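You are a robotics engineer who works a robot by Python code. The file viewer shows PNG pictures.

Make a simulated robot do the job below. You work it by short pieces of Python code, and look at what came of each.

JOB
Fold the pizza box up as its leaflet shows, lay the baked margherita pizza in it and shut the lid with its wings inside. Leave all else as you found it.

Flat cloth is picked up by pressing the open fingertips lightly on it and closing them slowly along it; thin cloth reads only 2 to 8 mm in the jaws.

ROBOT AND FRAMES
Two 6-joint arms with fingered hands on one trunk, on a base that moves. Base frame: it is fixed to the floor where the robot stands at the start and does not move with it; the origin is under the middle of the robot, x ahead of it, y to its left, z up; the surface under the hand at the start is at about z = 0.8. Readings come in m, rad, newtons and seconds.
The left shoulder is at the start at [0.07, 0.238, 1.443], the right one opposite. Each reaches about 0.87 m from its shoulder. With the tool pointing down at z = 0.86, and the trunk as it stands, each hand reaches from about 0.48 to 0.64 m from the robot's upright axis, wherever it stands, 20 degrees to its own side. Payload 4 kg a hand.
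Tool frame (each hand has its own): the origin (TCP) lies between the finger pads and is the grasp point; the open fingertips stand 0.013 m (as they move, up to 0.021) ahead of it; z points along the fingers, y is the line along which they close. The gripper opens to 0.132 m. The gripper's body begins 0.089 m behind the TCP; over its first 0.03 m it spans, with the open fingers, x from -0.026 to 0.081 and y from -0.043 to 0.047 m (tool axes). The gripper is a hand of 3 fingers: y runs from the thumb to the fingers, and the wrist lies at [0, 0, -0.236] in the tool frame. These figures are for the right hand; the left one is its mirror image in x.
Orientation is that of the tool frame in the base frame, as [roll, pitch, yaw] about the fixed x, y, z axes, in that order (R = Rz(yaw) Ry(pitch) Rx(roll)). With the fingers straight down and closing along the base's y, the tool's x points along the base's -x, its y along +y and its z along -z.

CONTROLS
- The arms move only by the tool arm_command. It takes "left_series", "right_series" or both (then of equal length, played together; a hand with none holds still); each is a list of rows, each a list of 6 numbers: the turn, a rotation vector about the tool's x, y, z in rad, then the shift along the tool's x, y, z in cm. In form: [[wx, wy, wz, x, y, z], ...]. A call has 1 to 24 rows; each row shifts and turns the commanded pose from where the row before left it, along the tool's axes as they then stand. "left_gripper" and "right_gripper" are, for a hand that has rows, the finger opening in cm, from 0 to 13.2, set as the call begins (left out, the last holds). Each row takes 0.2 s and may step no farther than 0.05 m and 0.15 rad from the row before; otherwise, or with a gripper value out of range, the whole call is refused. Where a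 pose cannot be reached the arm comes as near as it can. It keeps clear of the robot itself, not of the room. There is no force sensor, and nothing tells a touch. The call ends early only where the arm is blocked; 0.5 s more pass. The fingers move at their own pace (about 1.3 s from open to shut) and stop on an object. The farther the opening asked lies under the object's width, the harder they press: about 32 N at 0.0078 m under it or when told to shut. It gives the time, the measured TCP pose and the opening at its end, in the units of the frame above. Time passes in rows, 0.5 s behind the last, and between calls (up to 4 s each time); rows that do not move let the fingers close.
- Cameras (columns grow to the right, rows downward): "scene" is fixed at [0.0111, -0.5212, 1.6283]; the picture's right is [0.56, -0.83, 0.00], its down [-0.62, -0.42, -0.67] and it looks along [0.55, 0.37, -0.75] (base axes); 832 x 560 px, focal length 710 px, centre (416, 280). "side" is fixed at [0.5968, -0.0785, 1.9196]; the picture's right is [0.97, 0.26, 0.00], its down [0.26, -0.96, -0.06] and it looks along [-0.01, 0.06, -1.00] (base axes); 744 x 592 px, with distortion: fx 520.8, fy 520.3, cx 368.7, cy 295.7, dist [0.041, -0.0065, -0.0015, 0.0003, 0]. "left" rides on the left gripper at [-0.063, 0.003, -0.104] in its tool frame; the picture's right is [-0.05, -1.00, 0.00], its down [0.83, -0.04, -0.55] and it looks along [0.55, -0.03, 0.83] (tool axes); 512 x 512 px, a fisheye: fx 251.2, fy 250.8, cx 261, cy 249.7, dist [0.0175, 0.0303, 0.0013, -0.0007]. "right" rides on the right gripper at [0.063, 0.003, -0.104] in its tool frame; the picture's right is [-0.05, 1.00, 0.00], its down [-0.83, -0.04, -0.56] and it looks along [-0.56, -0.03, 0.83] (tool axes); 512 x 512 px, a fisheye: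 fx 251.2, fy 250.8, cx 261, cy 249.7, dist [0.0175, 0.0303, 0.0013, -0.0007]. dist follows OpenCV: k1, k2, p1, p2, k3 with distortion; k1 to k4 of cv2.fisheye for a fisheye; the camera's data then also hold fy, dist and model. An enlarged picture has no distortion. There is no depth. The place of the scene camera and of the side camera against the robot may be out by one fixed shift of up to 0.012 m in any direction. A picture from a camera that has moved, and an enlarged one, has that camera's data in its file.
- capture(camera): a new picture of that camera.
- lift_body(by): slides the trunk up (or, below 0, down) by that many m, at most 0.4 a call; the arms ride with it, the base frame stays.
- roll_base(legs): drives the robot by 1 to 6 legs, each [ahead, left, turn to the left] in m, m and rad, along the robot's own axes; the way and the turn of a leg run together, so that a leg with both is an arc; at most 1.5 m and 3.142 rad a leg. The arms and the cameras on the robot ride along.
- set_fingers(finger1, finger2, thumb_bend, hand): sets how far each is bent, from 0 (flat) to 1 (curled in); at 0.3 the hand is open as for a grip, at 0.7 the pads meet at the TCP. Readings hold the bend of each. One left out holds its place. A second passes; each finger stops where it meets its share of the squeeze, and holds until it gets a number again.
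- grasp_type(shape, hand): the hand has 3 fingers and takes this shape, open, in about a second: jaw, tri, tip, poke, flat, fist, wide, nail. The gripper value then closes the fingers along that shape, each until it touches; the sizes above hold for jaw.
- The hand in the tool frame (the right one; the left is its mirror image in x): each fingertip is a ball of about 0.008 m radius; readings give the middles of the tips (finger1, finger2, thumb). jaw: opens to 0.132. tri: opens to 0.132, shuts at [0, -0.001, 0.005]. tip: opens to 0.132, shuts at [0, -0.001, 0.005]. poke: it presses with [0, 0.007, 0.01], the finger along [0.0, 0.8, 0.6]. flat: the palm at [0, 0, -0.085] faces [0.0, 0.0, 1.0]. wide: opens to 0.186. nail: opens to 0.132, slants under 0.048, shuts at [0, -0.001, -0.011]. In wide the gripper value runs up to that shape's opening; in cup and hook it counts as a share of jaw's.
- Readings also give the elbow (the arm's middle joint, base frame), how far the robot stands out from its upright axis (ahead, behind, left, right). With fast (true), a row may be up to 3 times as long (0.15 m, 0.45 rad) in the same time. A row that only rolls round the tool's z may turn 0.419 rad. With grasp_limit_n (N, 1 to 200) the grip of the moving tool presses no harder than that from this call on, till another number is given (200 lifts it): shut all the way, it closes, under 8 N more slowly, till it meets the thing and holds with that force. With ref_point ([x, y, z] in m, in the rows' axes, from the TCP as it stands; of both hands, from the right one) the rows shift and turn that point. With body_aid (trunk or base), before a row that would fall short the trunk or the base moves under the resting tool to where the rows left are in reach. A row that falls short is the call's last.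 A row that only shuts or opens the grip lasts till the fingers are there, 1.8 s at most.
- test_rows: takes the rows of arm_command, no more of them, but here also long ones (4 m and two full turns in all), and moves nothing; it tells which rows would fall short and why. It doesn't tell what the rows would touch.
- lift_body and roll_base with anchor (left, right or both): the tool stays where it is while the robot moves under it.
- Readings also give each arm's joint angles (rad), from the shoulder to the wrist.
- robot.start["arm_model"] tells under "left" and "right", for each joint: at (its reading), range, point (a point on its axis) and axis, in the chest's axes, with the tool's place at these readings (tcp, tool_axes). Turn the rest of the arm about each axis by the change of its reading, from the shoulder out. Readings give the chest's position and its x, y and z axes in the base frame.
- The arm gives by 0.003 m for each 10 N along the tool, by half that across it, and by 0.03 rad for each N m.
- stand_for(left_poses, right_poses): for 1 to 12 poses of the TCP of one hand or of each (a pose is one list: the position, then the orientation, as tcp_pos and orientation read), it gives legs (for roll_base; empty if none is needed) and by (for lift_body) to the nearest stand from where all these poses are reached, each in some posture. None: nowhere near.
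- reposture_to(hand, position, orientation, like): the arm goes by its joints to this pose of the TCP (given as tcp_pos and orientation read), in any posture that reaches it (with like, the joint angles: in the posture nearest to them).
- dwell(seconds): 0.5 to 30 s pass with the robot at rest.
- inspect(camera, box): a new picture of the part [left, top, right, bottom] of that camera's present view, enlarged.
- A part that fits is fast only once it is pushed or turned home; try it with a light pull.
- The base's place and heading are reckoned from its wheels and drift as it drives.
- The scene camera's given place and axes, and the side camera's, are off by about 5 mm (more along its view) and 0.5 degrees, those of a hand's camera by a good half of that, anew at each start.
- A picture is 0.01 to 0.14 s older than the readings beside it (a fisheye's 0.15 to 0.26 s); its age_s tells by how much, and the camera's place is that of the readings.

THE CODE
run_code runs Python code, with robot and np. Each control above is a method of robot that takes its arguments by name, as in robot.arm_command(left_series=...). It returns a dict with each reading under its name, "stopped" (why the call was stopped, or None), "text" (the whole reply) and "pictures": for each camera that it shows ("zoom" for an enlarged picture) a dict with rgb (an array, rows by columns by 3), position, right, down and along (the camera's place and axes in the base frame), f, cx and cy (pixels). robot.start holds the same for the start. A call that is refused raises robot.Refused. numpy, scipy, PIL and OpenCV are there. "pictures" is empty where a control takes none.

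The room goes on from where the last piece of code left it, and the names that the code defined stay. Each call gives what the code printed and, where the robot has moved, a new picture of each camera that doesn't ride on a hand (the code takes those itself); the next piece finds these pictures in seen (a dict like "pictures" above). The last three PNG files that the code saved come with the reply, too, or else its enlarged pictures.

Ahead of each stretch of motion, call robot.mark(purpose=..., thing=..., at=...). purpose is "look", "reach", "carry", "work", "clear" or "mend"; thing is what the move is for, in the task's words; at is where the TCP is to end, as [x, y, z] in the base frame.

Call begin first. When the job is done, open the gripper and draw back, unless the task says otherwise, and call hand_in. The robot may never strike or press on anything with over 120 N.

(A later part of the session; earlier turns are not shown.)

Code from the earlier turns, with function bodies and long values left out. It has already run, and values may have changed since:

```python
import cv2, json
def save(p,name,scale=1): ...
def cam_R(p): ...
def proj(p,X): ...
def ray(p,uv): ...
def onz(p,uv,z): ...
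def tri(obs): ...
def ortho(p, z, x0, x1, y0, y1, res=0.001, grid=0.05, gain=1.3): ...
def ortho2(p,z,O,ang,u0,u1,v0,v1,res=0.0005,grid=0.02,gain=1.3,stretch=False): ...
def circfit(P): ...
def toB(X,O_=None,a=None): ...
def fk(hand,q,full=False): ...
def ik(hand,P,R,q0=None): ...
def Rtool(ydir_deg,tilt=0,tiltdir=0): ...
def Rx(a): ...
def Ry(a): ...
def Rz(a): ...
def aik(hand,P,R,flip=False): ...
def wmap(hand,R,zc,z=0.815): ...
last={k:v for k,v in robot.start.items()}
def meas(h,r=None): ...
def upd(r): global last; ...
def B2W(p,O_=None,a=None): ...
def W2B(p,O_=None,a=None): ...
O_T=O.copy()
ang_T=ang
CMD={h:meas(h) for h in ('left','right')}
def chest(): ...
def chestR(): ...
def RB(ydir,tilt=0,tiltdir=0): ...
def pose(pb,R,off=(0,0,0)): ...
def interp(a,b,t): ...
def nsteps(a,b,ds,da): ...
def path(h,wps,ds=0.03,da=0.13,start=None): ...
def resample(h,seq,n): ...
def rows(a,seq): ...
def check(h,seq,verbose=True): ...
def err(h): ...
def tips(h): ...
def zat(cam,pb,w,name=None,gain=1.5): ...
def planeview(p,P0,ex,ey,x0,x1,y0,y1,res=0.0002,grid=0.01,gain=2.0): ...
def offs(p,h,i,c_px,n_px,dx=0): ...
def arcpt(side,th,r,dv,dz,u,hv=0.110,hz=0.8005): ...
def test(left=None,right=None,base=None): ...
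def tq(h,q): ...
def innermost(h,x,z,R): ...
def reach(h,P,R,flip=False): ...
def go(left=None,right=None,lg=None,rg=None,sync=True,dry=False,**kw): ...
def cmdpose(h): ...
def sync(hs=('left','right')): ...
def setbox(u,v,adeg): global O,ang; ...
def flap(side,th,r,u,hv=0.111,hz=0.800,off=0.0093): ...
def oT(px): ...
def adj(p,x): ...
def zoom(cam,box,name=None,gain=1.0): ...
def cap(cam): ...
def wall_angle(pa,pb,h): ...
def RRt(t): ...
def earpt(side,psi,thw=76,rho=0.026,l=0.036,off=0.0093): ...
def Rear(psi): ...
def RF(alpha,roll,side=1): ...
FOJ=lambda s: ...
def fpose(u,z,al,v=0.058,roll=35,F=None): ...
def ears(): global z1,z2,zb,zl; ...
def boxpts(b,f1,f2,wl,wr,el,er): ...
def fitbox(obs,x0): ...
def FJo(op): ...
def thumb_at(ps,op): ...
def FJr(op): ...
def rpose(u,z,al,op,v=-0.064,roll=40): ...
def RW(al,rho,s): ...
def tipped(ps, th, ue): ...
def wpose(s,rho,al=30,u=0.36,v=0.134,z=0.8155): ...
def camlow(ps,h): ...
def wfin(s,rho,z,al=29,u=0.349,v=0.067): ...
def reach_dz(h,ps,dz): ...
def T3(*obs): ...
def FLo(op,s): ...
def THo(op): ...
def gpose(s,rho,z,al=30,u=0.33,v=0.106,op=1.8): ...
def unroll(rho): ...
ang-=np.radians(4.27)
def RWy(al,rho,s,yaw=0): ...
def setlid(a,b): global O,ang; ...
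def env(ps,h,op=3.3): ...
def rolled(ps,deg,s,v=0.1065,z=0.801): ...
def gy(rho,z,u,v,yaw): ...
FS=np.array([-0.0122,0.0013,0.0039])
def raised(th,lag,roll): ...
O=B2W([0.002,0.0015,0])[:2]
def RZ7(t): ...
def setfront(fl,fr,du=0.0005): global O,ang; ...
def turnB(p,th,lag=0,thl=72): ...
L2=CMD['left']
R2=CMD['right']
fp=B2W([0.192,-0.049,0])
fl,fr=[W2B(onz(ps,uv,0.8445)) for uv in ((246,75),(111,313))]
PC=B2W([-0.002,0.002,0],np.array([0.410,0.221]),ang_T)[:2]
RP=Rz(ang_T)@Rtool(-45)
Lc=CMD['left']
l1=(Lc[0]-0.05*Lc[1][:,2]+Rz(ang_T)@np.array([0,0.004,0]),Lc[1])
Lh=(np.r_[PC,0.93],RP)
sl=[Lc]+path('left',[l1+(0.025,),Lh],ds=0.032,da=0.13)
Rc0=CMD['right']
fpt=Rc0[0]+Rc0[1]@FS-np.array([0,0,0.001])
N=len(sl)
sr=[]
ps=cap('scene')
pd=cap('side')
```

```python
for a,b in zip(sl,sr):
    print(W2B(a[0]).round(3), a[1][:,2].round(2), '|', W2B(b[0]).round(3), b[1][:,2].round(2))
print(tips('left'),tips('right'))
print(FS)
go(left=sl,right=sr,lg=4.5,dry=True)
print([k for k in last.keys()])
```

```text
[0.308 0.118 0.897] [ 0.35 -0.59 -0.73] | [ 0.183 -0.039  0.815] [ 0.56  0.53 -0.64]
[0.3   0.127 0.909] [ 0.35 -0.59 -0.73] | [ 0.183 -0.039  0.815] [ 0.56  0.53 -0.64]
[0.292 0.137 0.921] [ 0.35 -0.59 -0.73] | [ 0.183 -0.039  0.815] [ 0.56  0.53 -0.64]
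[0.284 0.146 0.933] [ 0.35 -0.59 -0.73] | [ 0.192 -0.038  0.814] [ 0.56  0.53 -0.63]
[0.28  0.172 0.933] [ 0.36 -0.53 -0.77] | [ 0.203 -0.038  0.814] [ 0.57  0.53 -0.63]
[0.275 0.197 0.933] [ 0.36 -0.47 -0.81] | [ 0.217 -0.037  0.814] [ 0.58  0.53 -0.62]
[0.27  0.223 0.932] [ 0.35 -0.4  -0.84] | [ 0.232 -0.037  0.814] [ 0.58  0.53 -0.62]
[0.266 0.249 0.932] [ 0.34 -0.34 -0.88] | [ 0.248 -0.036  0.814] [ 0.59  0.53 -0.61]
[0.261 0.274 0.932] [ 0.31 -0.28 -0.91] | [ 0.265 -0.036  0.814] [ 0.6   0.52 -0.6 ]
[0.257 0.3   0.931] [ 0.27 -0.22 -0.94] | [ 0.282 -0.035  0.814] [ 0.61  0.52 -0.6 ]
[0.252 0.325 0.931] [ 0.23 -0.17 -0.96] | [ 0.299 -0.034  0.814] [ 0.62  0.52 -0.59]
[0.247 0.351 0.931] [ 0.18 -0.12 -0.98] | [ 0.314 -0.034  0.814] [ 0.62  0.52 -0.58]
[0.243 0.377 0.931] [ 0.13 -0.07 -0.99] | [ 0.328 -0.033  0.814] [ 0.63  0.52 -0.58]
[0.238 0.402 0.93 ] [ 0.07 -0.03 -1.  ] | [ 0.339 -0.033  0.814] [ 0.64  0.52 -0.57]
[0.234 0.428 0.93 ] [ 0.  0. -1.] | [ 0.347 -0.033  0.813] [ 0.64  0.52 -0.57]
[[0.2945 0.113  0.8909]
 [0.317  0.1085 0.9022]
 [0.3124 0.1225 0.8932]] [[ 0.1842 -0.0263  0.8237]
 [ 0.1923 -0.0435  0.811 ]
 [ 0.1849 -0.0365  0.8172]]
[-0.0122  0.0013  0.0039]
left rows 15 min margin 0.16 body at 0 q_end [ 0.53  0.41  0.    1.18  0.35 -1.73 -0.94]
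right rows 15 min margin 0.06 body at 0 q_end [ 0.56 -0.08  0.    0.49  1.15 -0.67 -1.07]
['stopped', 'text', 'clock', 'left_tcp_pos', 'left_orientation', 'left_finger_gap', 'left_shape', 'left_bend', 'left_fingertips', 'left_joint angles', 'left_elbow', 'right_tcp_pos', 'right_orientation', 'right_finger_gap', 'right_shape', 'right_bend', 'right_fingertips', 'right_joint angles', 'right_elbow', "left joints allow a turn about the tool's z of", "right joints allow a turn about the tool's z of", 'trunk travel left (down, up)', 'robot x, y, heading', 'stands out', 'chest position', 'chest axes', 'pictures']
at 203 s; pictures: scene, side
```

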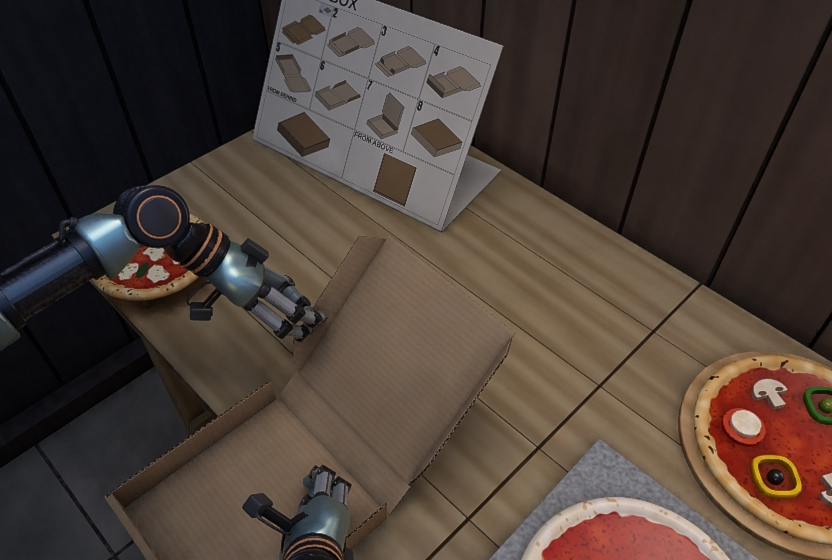

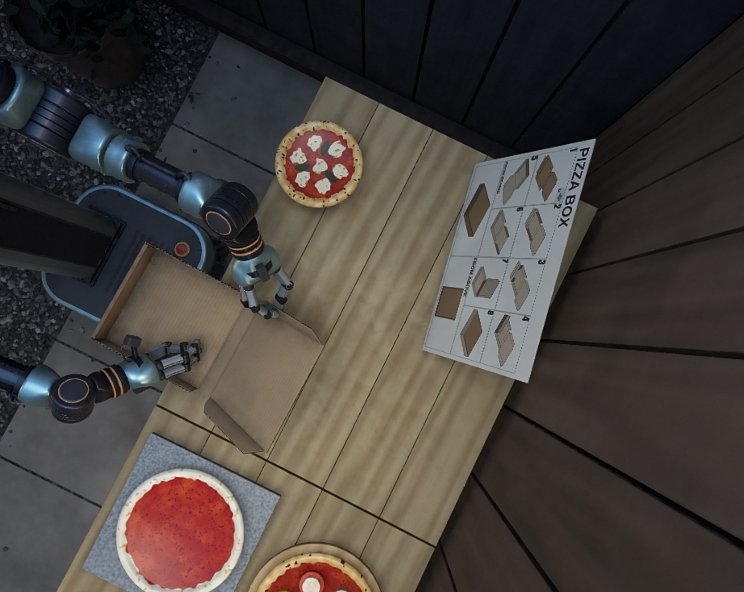

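```python
robot.mark(purpose='carry',thing='pizza box (slide it back onto the table)',at=list(map(float,sr[-1][0])))
r=go(left=sl,right=sr,lg=4.5)
pl=cap('left'); save(pl,'l.png',1.5)
```

```text
left rows 15 min margin 0.16 body at 0 q_end [ 0.53  0.41  0.    1.18  0.35 -1.73 -0.94]
right rows 15 min margin 0.06 body at 0 q_end [ 0.56 -0.08  0.    0.49  1.15 -0.67 -1.07]
left at [0.2342 0.4295 0.9285] err mm [ 0.5  1.6 -1.5] deg [ 0.1 -0.2 -0. ] gap 0.0447
right at [ 0.3473 -0.0293  0.8176] err mm [0.  3.4 4.2] deg [ 0.1 -0.4  0.1] gap 0.0
at 208 s; pictures: scene, side, l.png
```

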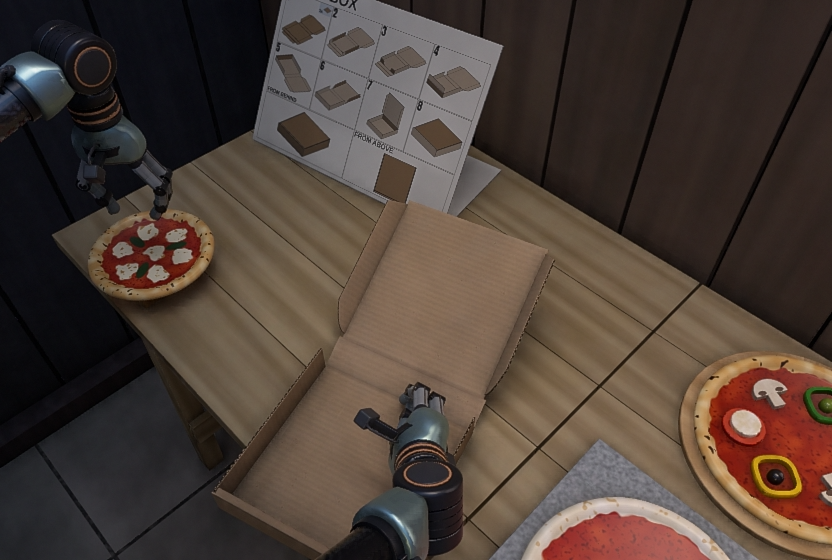

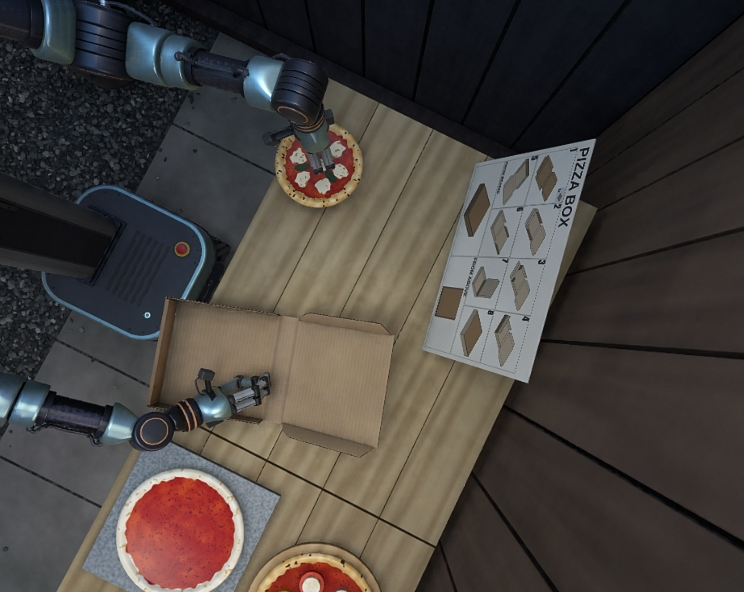

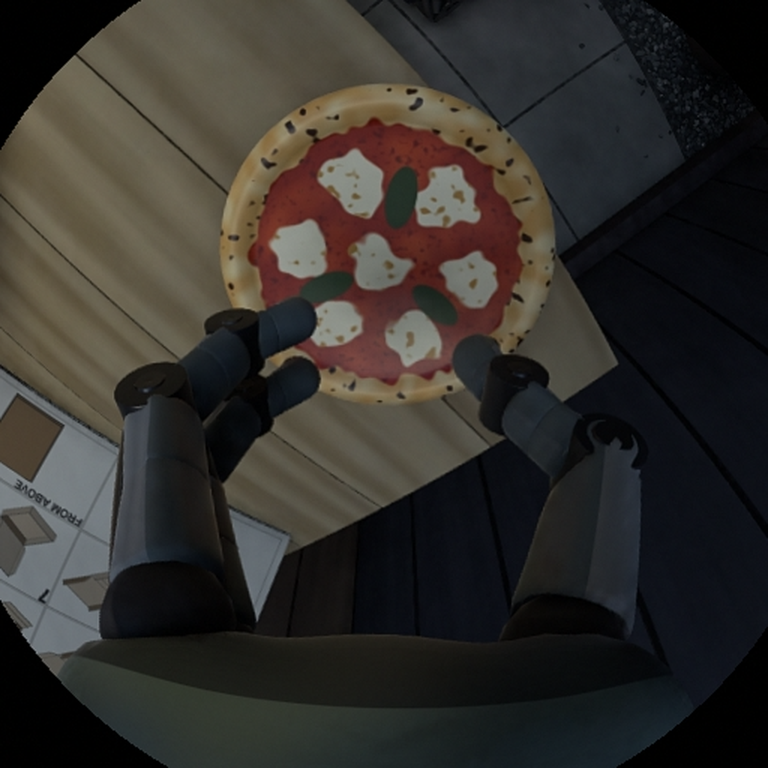

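```python
pd=cap('side'); ps=cap('scene')
z1=zoom('side',[120,270,420,510],'z1.png',1.5)
im=ortho2(z1,0.8445,O_T,ang_T,-0.26,0.36,-0.32,0.25,res=0.0006,grid=0.02,gain=1.4); save(im,'o1.png')
z2=zoom('scene',[190,180,590,560],'z2.png',1.4)
print(tips('right'))
```

```text
[[ 0.3454 -0.0183  0.8235]
 [ 0.3566 -0.0362  0.8117]
 [ 0.3499 -0.0287  0.8191]]
at 212 s; pictures: z1.png, o1.png, z2.png
```

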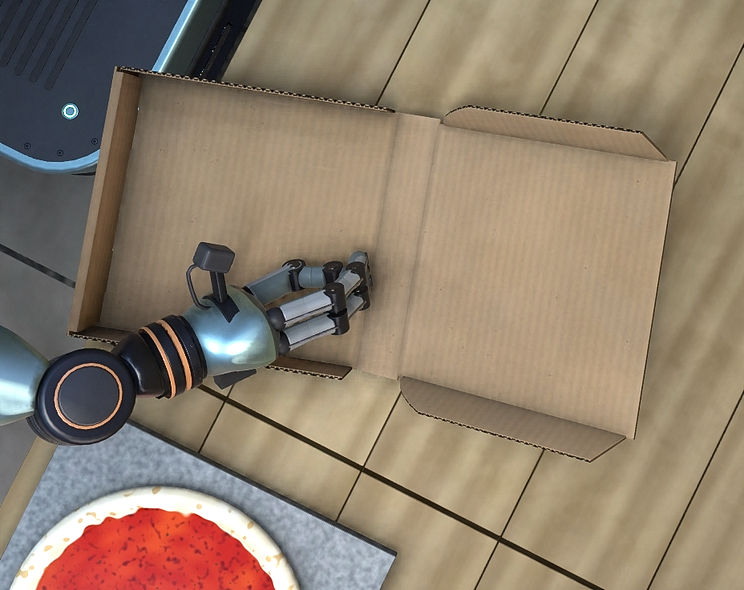

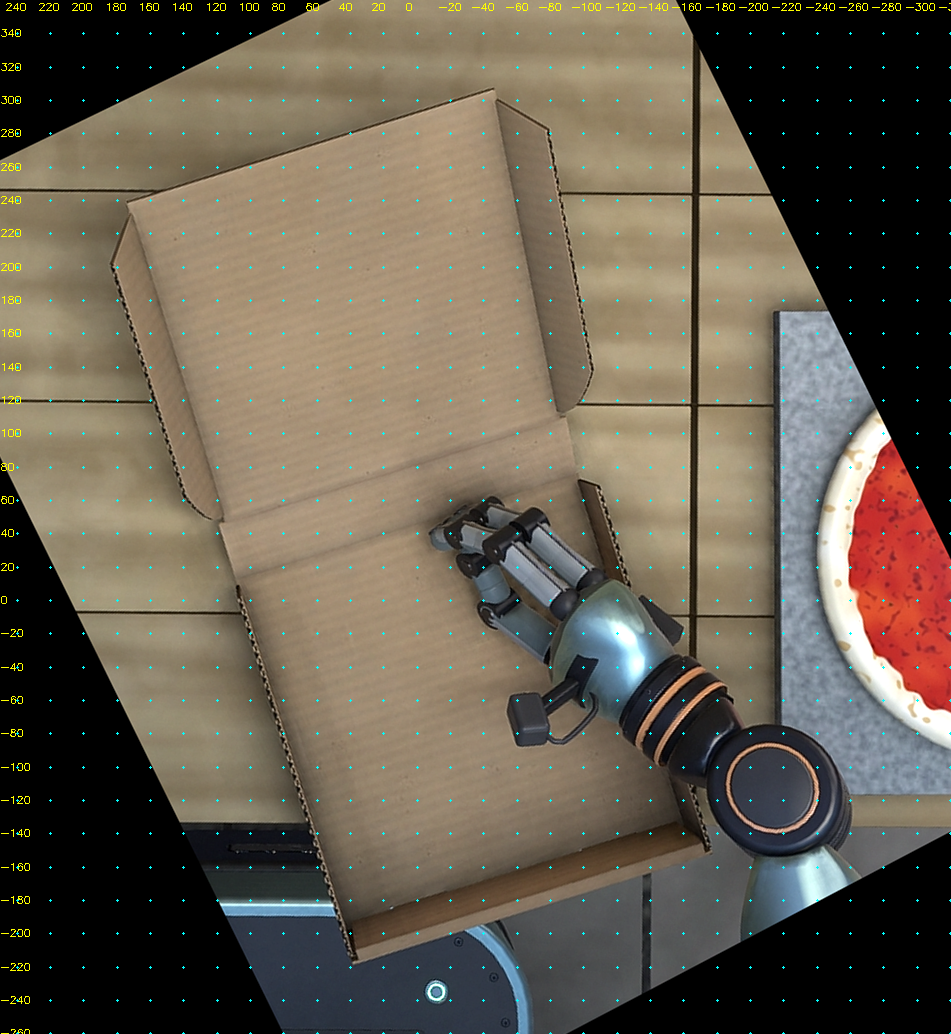

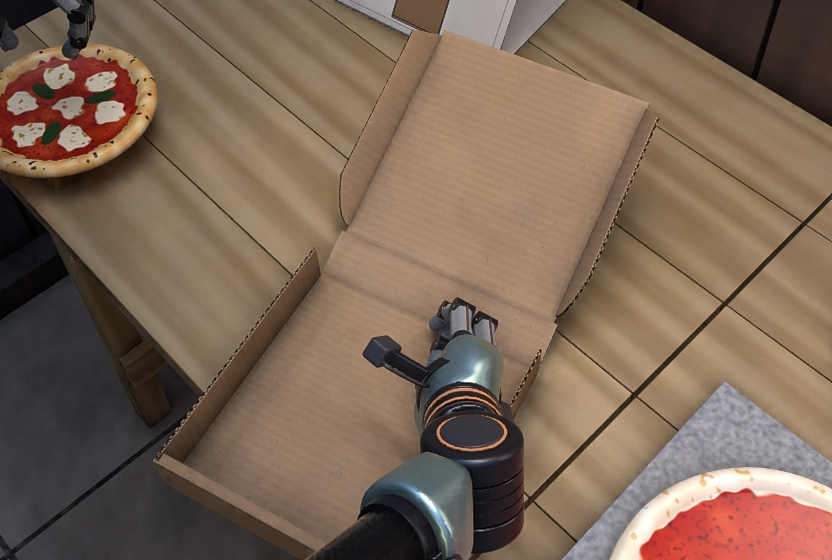

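```python
fl=W2B(onz(z1,(117,67),0.8445)); fr=W2B(onz(z1,(69,334),0.8445))
print(np.linalg.norm(fl-fr))
Oold,aold=O.copy(),ang
setfront(fl,fr)
print('T',W2B([O[0],O[1],0],O_T,ang_T),np.degrees(ang-ang_T))
print('tips',tips('right'))
print('old finger pos',W2B(B2W([0.19,-0.049,0],Oold,aold),Oold,aold))
# lid corners
for nm,a,b in (('farL',(676,161),(444,32)),('farR',(634,439),(649,103)),('L_left',(441,119),(343,232)),('L_right',(399,378),(556,323)),('wingL far',(642,131),(413,30)),('wingR far',(590,461),(659,120))):
    X,e=tri([(z1,a),(z2,b)]); print(nm,W2B(X).round(4),np.round(e,4))
print(last['robot x, y, heading'],last['chest position'])
def TP(p): return B2W(p,O_T,ang_T)
for (u,v) in ((-0.027,0.065),(0.02,0.065),(0.07,0.065)):
    for al in (35,45,55):
        for ro in (40,50,60):
            R=Rz(ang_T-ang)@RF(al,ro,-1)
            P=TP([u,v,0.811])-R@FS
            q,m,w=reach('right',P,R); print((u,v),al,ro,R[:,2].round(2),round(m,2),w)
print(CMD['right'][1].round(2))
```

```text
0.22400077242330912
shift [ 0.1301 -0.0722] 19.362669388533085
T [-0.1831 -0.0682  0.    ] 17.248182872410514
tips [[ 0.2206 -0.0206  0.8235]
 [ 0.2252 -0.0412  0.8117]
 [ 0.2213 -0.0319  0.8191]]
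old finger pos [ 0.19  -0.049  0.   ]
farL [0.4705 0.1076 0.9136] [0.0001 0.0001]
farR [ 0.4709 -0.1078  0.9164] [0. 0.]
L_left [0.2712 0.1107 0.8173] [0.0004 0.0004]
L_right [ 0.272  -0.1102  0.8203] [0.0001 0.0001]
wingL far [0.4406 0.126  0.9324] [0.0006 0.0006]
wingR far [ 0.44   -0.1262  0.9317] [0.0005 0.0005]
[-0.2128, -0.0825, -0.195] [-0.2139, -0.0837, 1.3824]
(-0.027, 0.065) 35 40 [ 0.56  0.54 -0.63] -0.1 body
(-0.027, 0.065) 35 50 [ 0.51  0.68 -0.53] 0.01 body
(-0.027, 0.065) 35 60 [ 0.45  0.79 -0.41] -0.2 far
(-0.027, 0.065) 45 40 [ 0.66  0.52 -0.54] -0.1 body
(-0.027, 0.065) 45 50 [ 0.6   0.66 -0.45] -0.01 body
(-0.027, 0.065) 45 60 [ 0.52  0.78 -0.35] -0.19 far
(-0.027, 0.065) 55 40 [ 0.74  0.51 -0.44] -0.1 body
(-0.027, 0.065) 55 50 [ 0.67  0.65 -0.37] -0.01 body
(-0.027, 0.065) 55 60 [ 0.57  0.77 -0.29] -0.23 far
(0.02, 0.065) 35 40 [ 0.56  0.54 -0.63] 0.02 body
(0.02, 0.065) 35 50 [ 0.51  0.68 -0.53] -0.25 far
(0.02, 0.065) 35 60 [ 0.45  0.79 -0.41] -0.53 far
(0.02, 0.065) 45 40 [ 0.66  0.52 -0.54] -0.01 body
(0.02, 0.065) 45 50 [ 0.6   0.66 -0.45] -0.22 far
(0.02, 0.065) 45 60 [ 0.52  0.78 -0.35] -0.51 far
(0.02, 0.065) 55 40 [ 0.74  0.51 -0.44] -0.01 body
(0.02, 0.065) 55 50 [ 0.67  0.65 -0.37] -0.26 far
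(0.02, 0.065) 55 60 [ 0.57  0.77 -0.29] -0.54 far
(0.07, 0.065) 35 40 [ 0.56  0.54 -0.63] -0.42 far
(0.07, 0.065) 35 50 [ 0.51  0.68 -0.53] -0.62 far
(0.07, 0.065) 35 60 [ 0.45  0.79 -0.41] -0.89 far
(0.07, 0.065) 45 40 [ 0.66  0.52 -0.54] -0.37 far
(0.07, 0.065) 45 50 [ 0.6   0.66 -0.45] -0.58 far
(0.07, 0.065) 45 60 [ 0.52  0.78 -0.35] -0.86 far
(0.07, 0.065) 55 40 [ 0.74  0.51 -0.44] -0.39 far
(0.07, 0.065) 55 50 [ 0.67  0.65 -0.37] -0.6 far
(0.07, 0.065) 55 60 [ 0.57  0.77 -0.29] -0.88 far
[[-0.27  0.72  0.64]
 [ 0.85 -0.14  0.52]
 [ 0.46  0.68 -0.57]]
at 212 s; pictures: none, as the robot has not moved
```

```python
pl=cap('left')
zl=zoom('left',[130,35,390,295],'zl.png',1.8)
zs=zoom('scene',[70,190,240,320],'zs.png',1.5)
zd=zoom('side',[255,105,385,225],'zd.png',1.4)
print(zl['rgb'].shape,zs['rgb'].shape,zd['rgb'].shape)
print(meas('left'))
```

```text
(512, 512, 3) (560, 832, 3) (590, 744, 3)
(array([0.4093, 0.2248, 0.9285]), array([[ 0.832 ,  0.5547,  0.0034],
       [ 0.5547, -0.8321,  0.0003],
       [ 0.003 ,  0.0016, -1.    ]]))
at 215 s; pictures: zl.png, zs.png, zd.png
```

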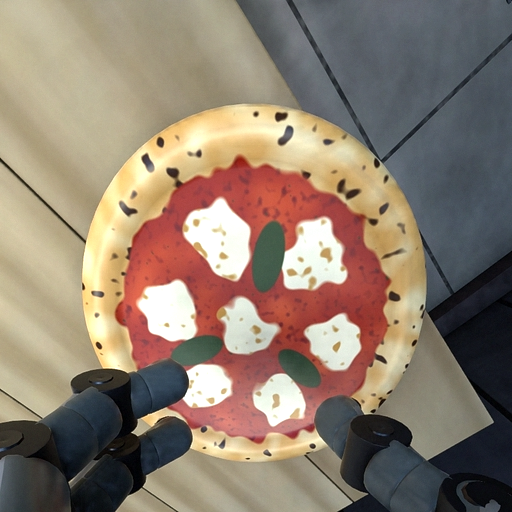

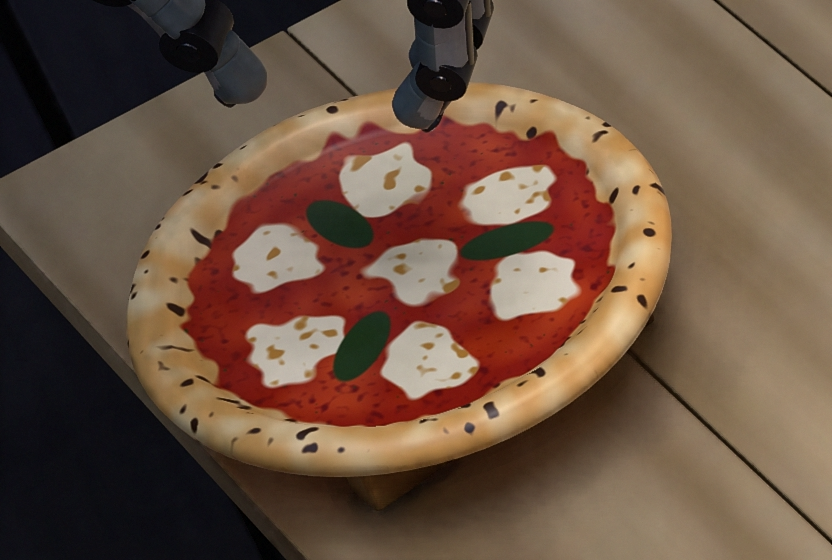

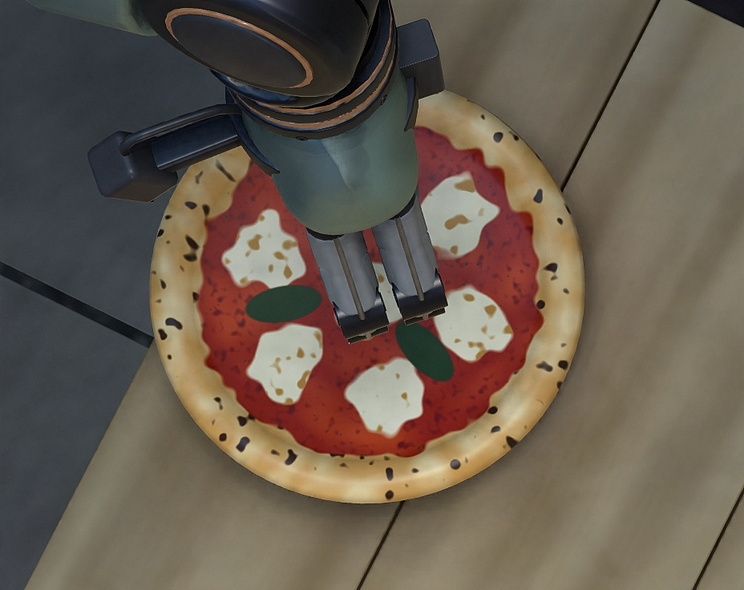

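```python
from scipy.optimize import least_squares
from scipy.ndimage import map_coordinates, gaussian_filter
def raycirc(p,uv,c,Rm):
    d=ray(p,uv); o=p['position']; t0=(c[2]-o[2])/d[2]
    ts=t0+np.linspace(-0.04,0.04,321); X=o+ts[:,None]*d-c
    return np.hypot(np.hypot(X[:,0],X[:,1])-Rm,X[:,2]).min()
def refine_edge(p,pts,cen,w=4):
    g=gaussian_filter(p['rgb'].astype(float),(0.8,0.8,0)); out=[]
    for q in pts:
        q=np.array(q,float); n=q-np.array(cen); n/=np.linalg.norm(n); s=np.arange(-w,w+.01,0.25); P=q+s[:,None]*n
        v=np.stack([map_coordinates(g[...,k],[P[:,1]-.5,P[:,0]-.5],order=1) for k in range(3)],1)
        gr=np.linalg.norm(np.gradient(v,axis=0),axis=1); out.append(P[np.argmax(gr)])
    return out
eL=refine_edge(zl,[(82,280),(250,104),(426,275),(260,461),(118,170),(380,160),(98,358),(409,362),(175,123),(330,122),(411,215),(93,220),(215,456),(300,456),(422,325)],(254,283))
eS=refine_edge(zs,[(127,320),(150,398),(200,444),(270,469),(350,476),(450,464),(530,433),(600,385),(650,320),(672,235),(650,162),(590,111),(500,85),(360,96),(280,123),(200,177),(150,240)],(400,280))
eD=refine_edge(zd,[(150,285),(160,355),(200,425),(270,480),(370,503),(460,481),(530,428),(572,358),(584,275),(568,205),(520,132),(470,101),(163,212)],(367,290))
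def fitp(sets,x0,fix=None):
    def f(x):
        r=[]
        for p,E in sets:
            r+=[raycirc(p,e,x[:3],x[3]-x[4])-x[4] for e in E]
        if fix:
            for k,v in fix.items(): r.append(50*(x[k]-v))
        return r
    s=least_squares(f,x0,diff_step=None,x_scale=0.001,jac='3-point',loss='soft_l1',f_scale=0.0005); return s.x,np.std(f(s.x))
x0=np.array([0.4084,0.2234,0.845,0.092,0.008])
for nm,S in (('all',[(zl,eL),(zs,eS),(zd,eD)]),('fixed',[(zs,eS),(zd,eD)]),('hand+side',[(zl,eL),(zd,eD)]),('hand+scene',[(zl,eL),(zs,eS)])):
    print(nm,*fitp(S,x0))
for z in (0.84,0.845,0.85):
    print('hand only z',z,*fitp([(zl,eL)],x0,{2:z,4:0.008}))
# features
for nm,a,b,c in (('leaf1',(269,256),(362,346),(283,303)),('leaf2',(197,350),(507,240),(425,351)),('leaf3',(300,368),(339,224),None)):
    obs=[(zl,a),(zs,b)]+([(zd,c)] if c else [])
    print(nm,tri(obs))
```

```text
all [0.4079 0.2227 0.8379 0.0924 0.0078] 0.0015295440347193312
fixed [0.4081 0.2242 0.8367 0.0926 0.0082] 0.00032651962823298684
hand+side [0.409  0.2207 0.8415 0.0929 0.0012] 0.0006476537882837312
hand+scene [0.4066 0.2185 0.8415 0.0904 0.0116] 0.0009999345474799824
hand only z 0.84 [0.4078 0.2185 0.84   0.0913 0.008 ] 0.0001646320745843037
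hand only z 0.845 [0.4065 0.2177 0.845  0.0888 0.008 ] 0.00015910879349577235
hand only z 0.85 [0.4052 0.2168 0.85   0.0864 0.008 ] 0.00015361862439750636
leaf1 (array([0.3746, 0.2058, 0.8395]), [0.0027793100117432467, 0.0009106909691800232, 0.002766543462810333])
leaf2 (array([0.4381, 0.202 , 0.839 ]), [0.002542874622492472, 0.0009717625700021563, 0.002338937604099897])
leaf3 (array([0.4081, 0.2526, 0.8442]), [0.0010144458367626966, 0.0010144458367626365])
at 215 s; pictures: none, as the robot has not moved
```

```python
robot.mark(purpose='reach',thing='baked margherita pizza',at=[0.408,0.220,0.828])
r=upd(robot.grasp_type(shape='wide',hand='left'))
sync()
print(r['left_fingertips'],r['left_finger_gap'],r['left_bend'])
pl=cap('left')
P,R=meas('left'); TW=[P+R@np.array(t) for t in r['left_fingertips']]
def draw(p,pts,rad,name,scale=1,gain=1.0):
    im=np.clip(p['rgb']*float(gain),0,255).astype(np.uint8)
    im=cv2.resize(im,None,fx=scale,fy=scale,interpolation=cv2.INTER_CUBIC)
    for X in pts:
        d=X-p['position']; d/=np.linalg.norm(d); a=np.cross(d,[0.3,0.2,1]); a/=np.linalg.norm(a); b=np.cross(d,a)
        for t in np.linspace(0,2*np.pi,20,endpoint=False):
            q=proj(p,X+rad*(a*np.cos(t)+b*np.sin(t)))*scale; cv2.circle(im,(int(q[0]),int(q[1])),1,(0,255,0),-1)
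    save(im,name)
draw(pl,TW,0.008,'l.png',2,1.8)
zs=zoom('scene',[30,130,270,320],None); draw(zs,TW,0.008,'zs.png',1,1.5)
zd=zoom('side',[235,75,405,235],None); draw(zd,TW,0.008,'zd.png',1,1.5)
```

```text
left cmd [0.2623 0.4377 0.932 ] err [ 1.9  1.2 -3.7] [-0.02 -0.15 -0.01]
right cmd [ 0.2182 -0.0348  0.8133] err [0.9 3.3 4.4] [-0.01 -0.3   0.05]
[[-0.0108, 0.1004, -0.0116], [0.0127, 0.1017, -0.0107], [0.0005, -0.098, -0.0107]] 0.1517 [0.04, 0.04, 0.32]
at 218 s; pictures: scene, side, l.png, zs.png, zd.png
```

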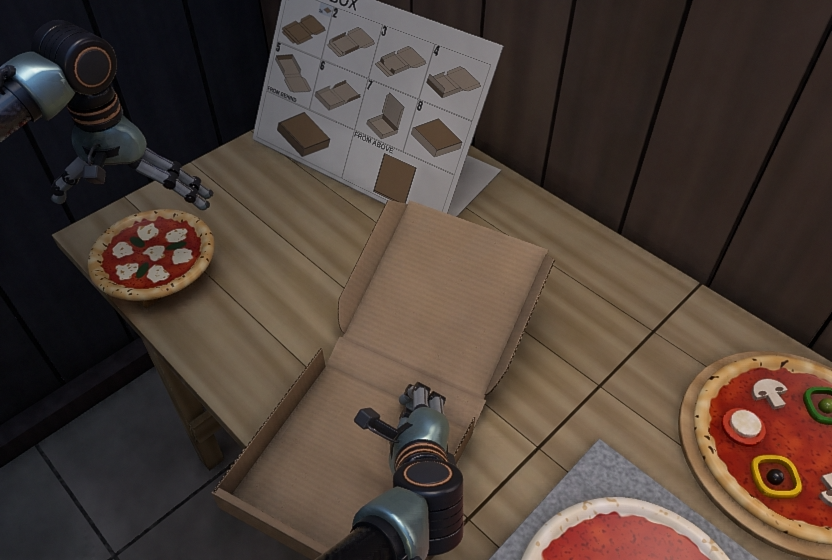

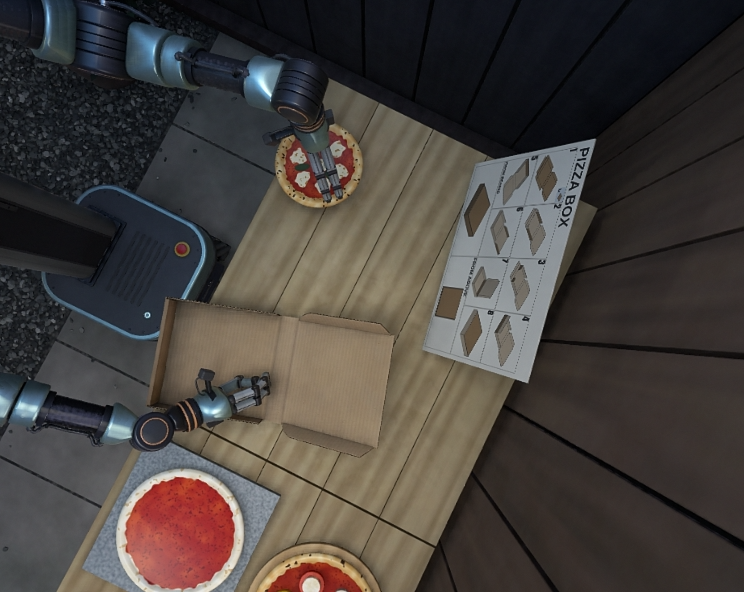

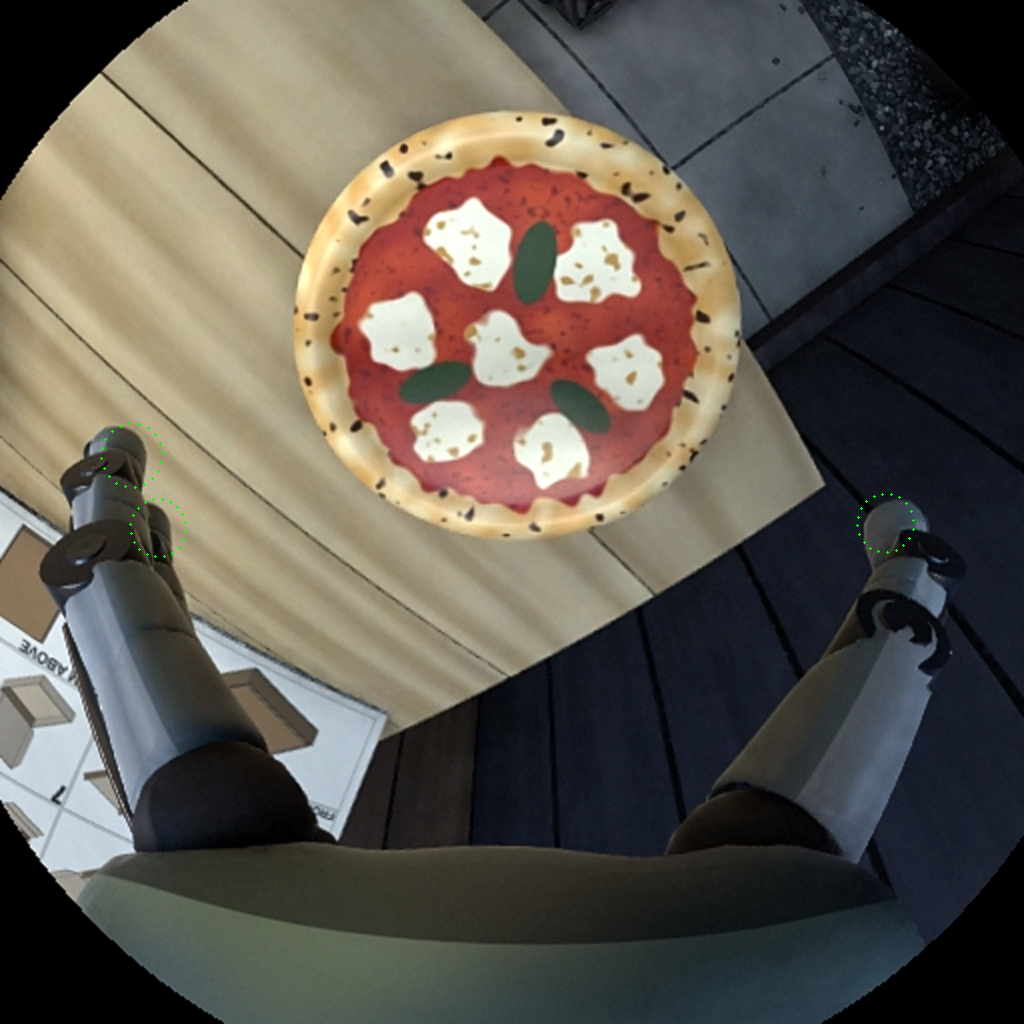

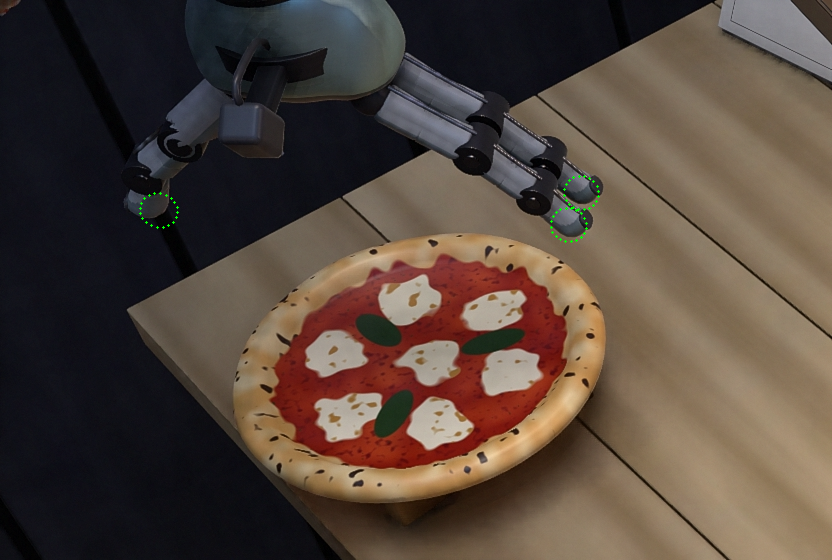

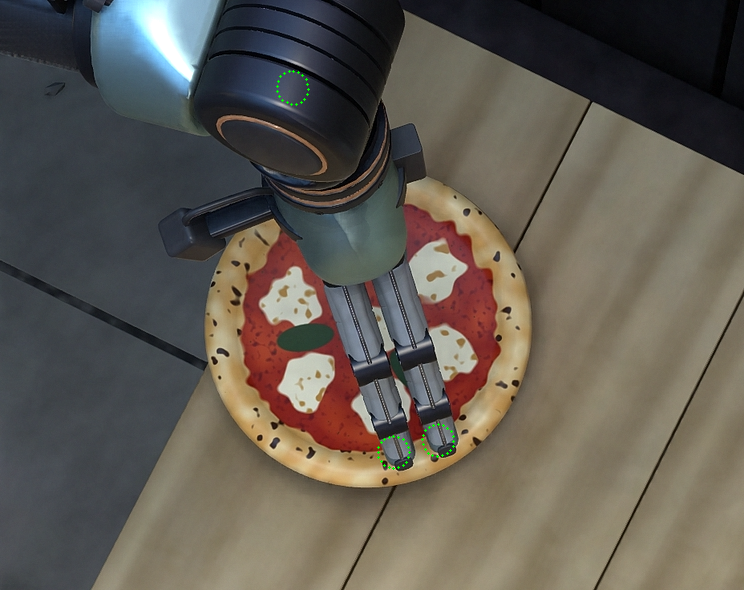

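```python
r=robot.capture(camera='left')
print([k for k in r])
print(r.get('left_fingertips'),r.get('left_finger_gap'),r.get('left_bend'),r.get('left_tcp_pos'))
pl=r['pictures']['left']
if 'left_fingertips' in r:
    last.update({k:v for k,v in r.items() if k not in('pictures',)})
P,R=meas('left'); TW=[P+R@np.array(t) for t in last['left_fingertips']]
draw(pl,TW,0.008,'l.png',2,1.8)
zs=zoom('scene',[30,130,270,320],None); draw(zs,TW,0.008,'zs.png',1,1.5)
zd=zoom('side',[285,150,365,220],None); draw(zd,TW,0.008,'zd.png',1,1.5)
```

```text
['stopped', 'text', 'taken', 'pictures']
None None None None
at 222 s; pictures: l.png, zs.png, zd.png
```

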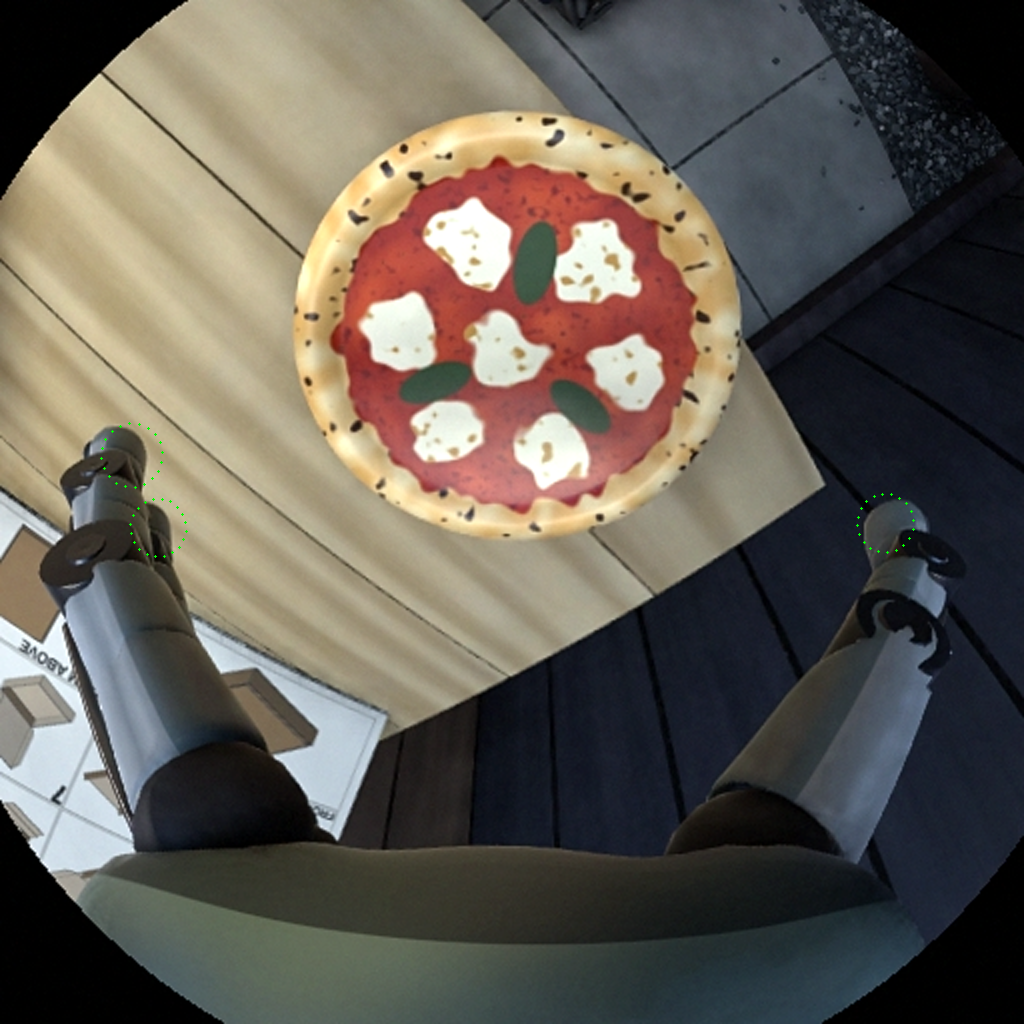

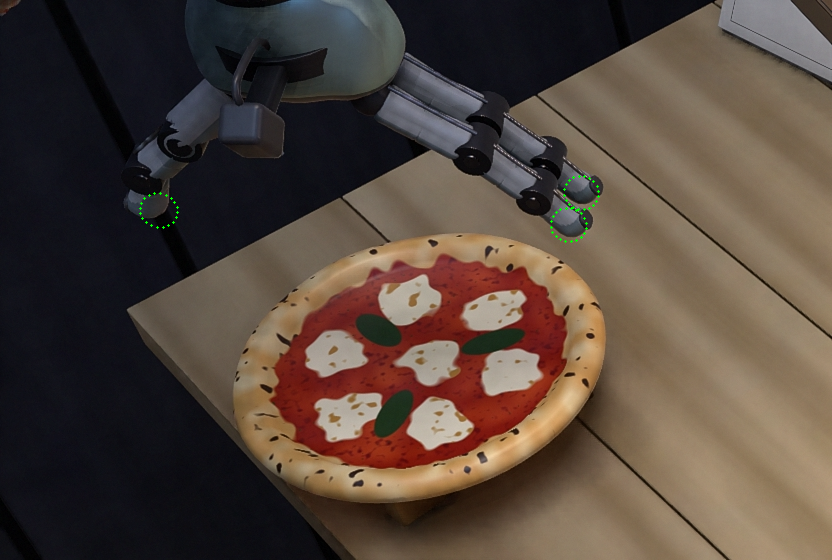

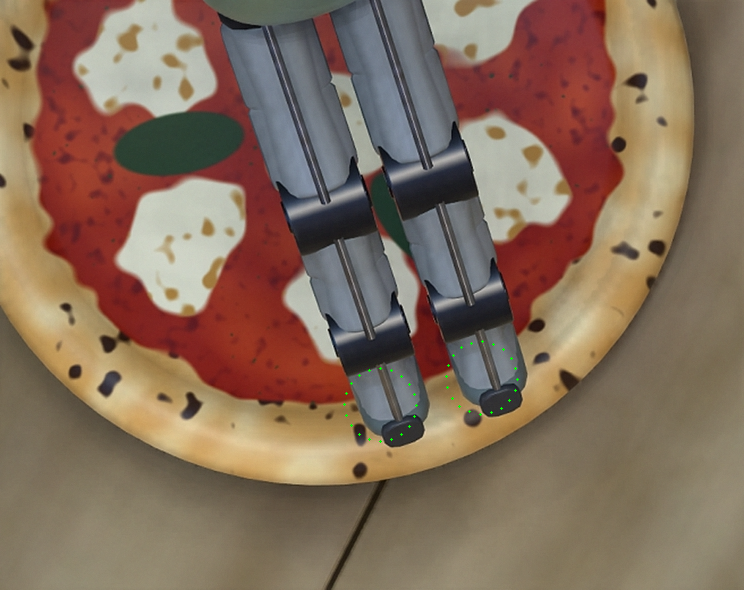

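```python
P,R=meas('left')
def onx(p,uv,x):
    d=R.T@ray(p,uv); o=R.T@(p['position']-P); t=(x-o[0])/d[0]; return o+t*d
z3=zoom('scene',[160,150,230,215],None); draw(z3,[],0.008,'z3.png',1,1.8)
z4=zoom('scene',[40,150,110,215],None); draw(z4,[],0.008,'z4.png',1,2.2)
for nm,uv,x in (('PIP',(472,157),-0.021),('DIP',(535,203),-0.020),('tip',(572,221),-0.012),('thMCP',(176,141),-0.01),('thIP',(140,178),-0.009),('thtip',(153,207),0)):
    print(nm,onx(zs,uv,x).round(4))
print(robot.start.keys())
print(last['text'][:1500])
```

```text
PIP [-0.021   0.0703 -0.0629]
DIP [-0.02    0.0917 -0.034 ]
tip [-0.012   0.103  -0.0154]
thMCP [-0.01   -0.0672 -0.0629]
thIP [-0.009  -0.0928 -0.0397]
thtip [-0.     -0.0997 -0.0134]
dict_keys(['stopped', 'text', 'clock', 'left_tcp_pos', 'left_orientation', 'left_finger_gap', 'left_shape', 'left_bend', 'left_fingertips', 'left_joint angles', 'left_elbow', 'right_tcp_pos', 'right_orientation', 'right_finger_gap', 'right_shape', 'right_bend', 'right_fingertips', 'right_joint angles', 'right_elbow', 'trunk travel left (down, up)', 'robot x, y, heading', 'stands out', 'chest position', 'chest axes', 'pictures', 'arm_model'])
clock: 215.5
left_tcp_pos: [0.4094, 0.2249, 0.9283]
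left_orientation: [3.14, -0.003, 0.588]
left_finger_gap: 0.1517
left_shape: wide
left_bend: [0.04, 0.04, 0.32]
left_fingertips: [[-0.0108, 0.1004, -0.0116], [0.0127, 0.1017, -0.0107], [0.0005, -0.098, -0.0107]]
left_joint angles: [0.506, 0.419, 0.0, 1.21, 0.37, -1.737, -0.93]
left_elbow: [0.09, 0.2273, 1.1409]
right_tcp_pos: [0.4133, -0.2477, 0.8177]
right_orientation: [2.259, -0.477, 1.886]
right_finger_gap: 0.0
right_shape: jaw
right_bend: [0.73, 0.73, 0.7]
right_fingertips: [[0.0125, 0.0017, 0.0027], [-0.0122, 0.0016, 0.0046], [-0.0003, 0.0038, -0.0009]]
right_joint angles: [0.522, -0.084, 0.0, 0.581, 1.098, -0.696, -1.012]
right_elbow: [-0.0084, -0.3418, 1.1206]
trunk travel left (down, up): [-0.828, 0.112]
robot x, y, heading: [-0.2128, -0.0825, -0.195]
stands out: [0.676, 0.26, 0.511, 0.296]
chest position: [-0.2123, -0.0835, 1.3823]
chest axes: [[0.9802, -0.198, -0.0017], [0.198, 0.9802, -0.001], [0.0019, 0.0006, 1.0]]
at 224 s; pictures: z3.png, z4.png
```

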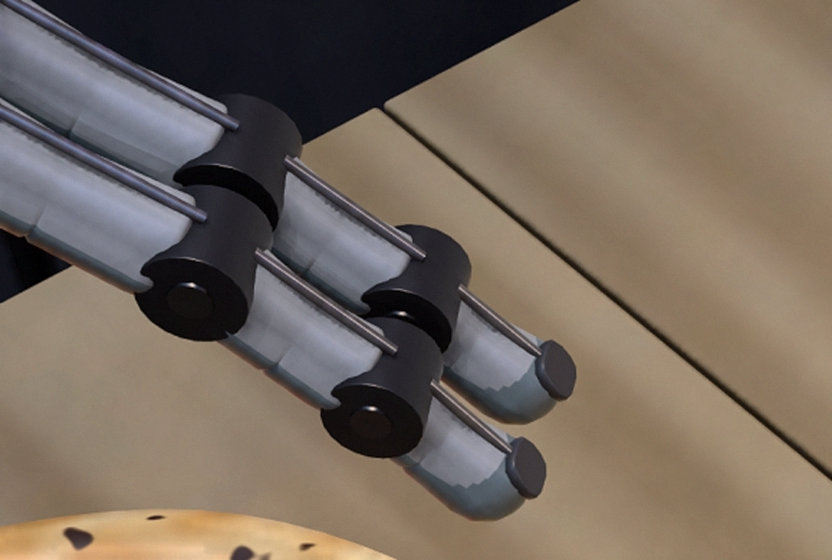

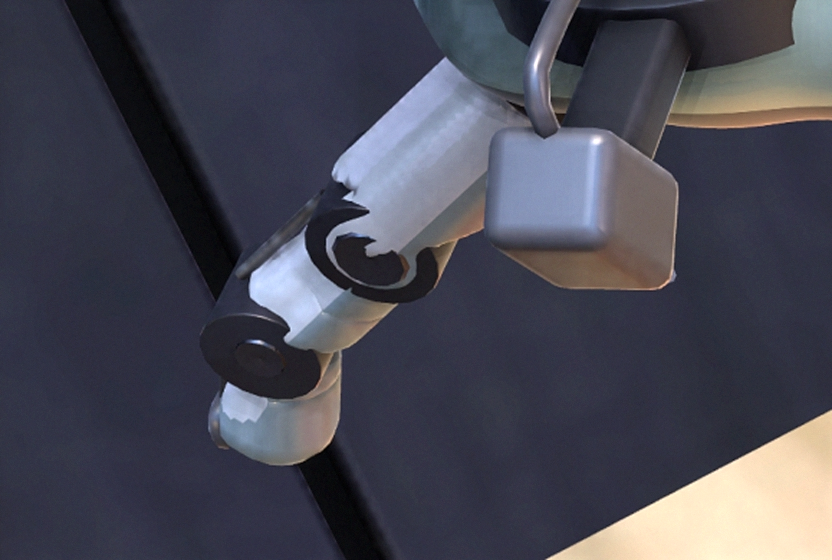

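```python
pd=cap('side')
im=ortho2(pd,0.25,O_T,ang_T,-1.1,0.1,-0.3,1.0,res=0.0015,grid=0.1,gain=3.0); save(im,'o1.png')
im=ortho2(pd,0.0,O_T,ang_T,-1.1,0.1,-0.3,1.0,res=0.0015,grid=0.1,gain=3.0); save(im,'o2.png')
z=zoom('side',[0,0,300,240],'z.png',3.0)
```

```text
at 228 s; pictures: o1.png, o2.png, z.png
```

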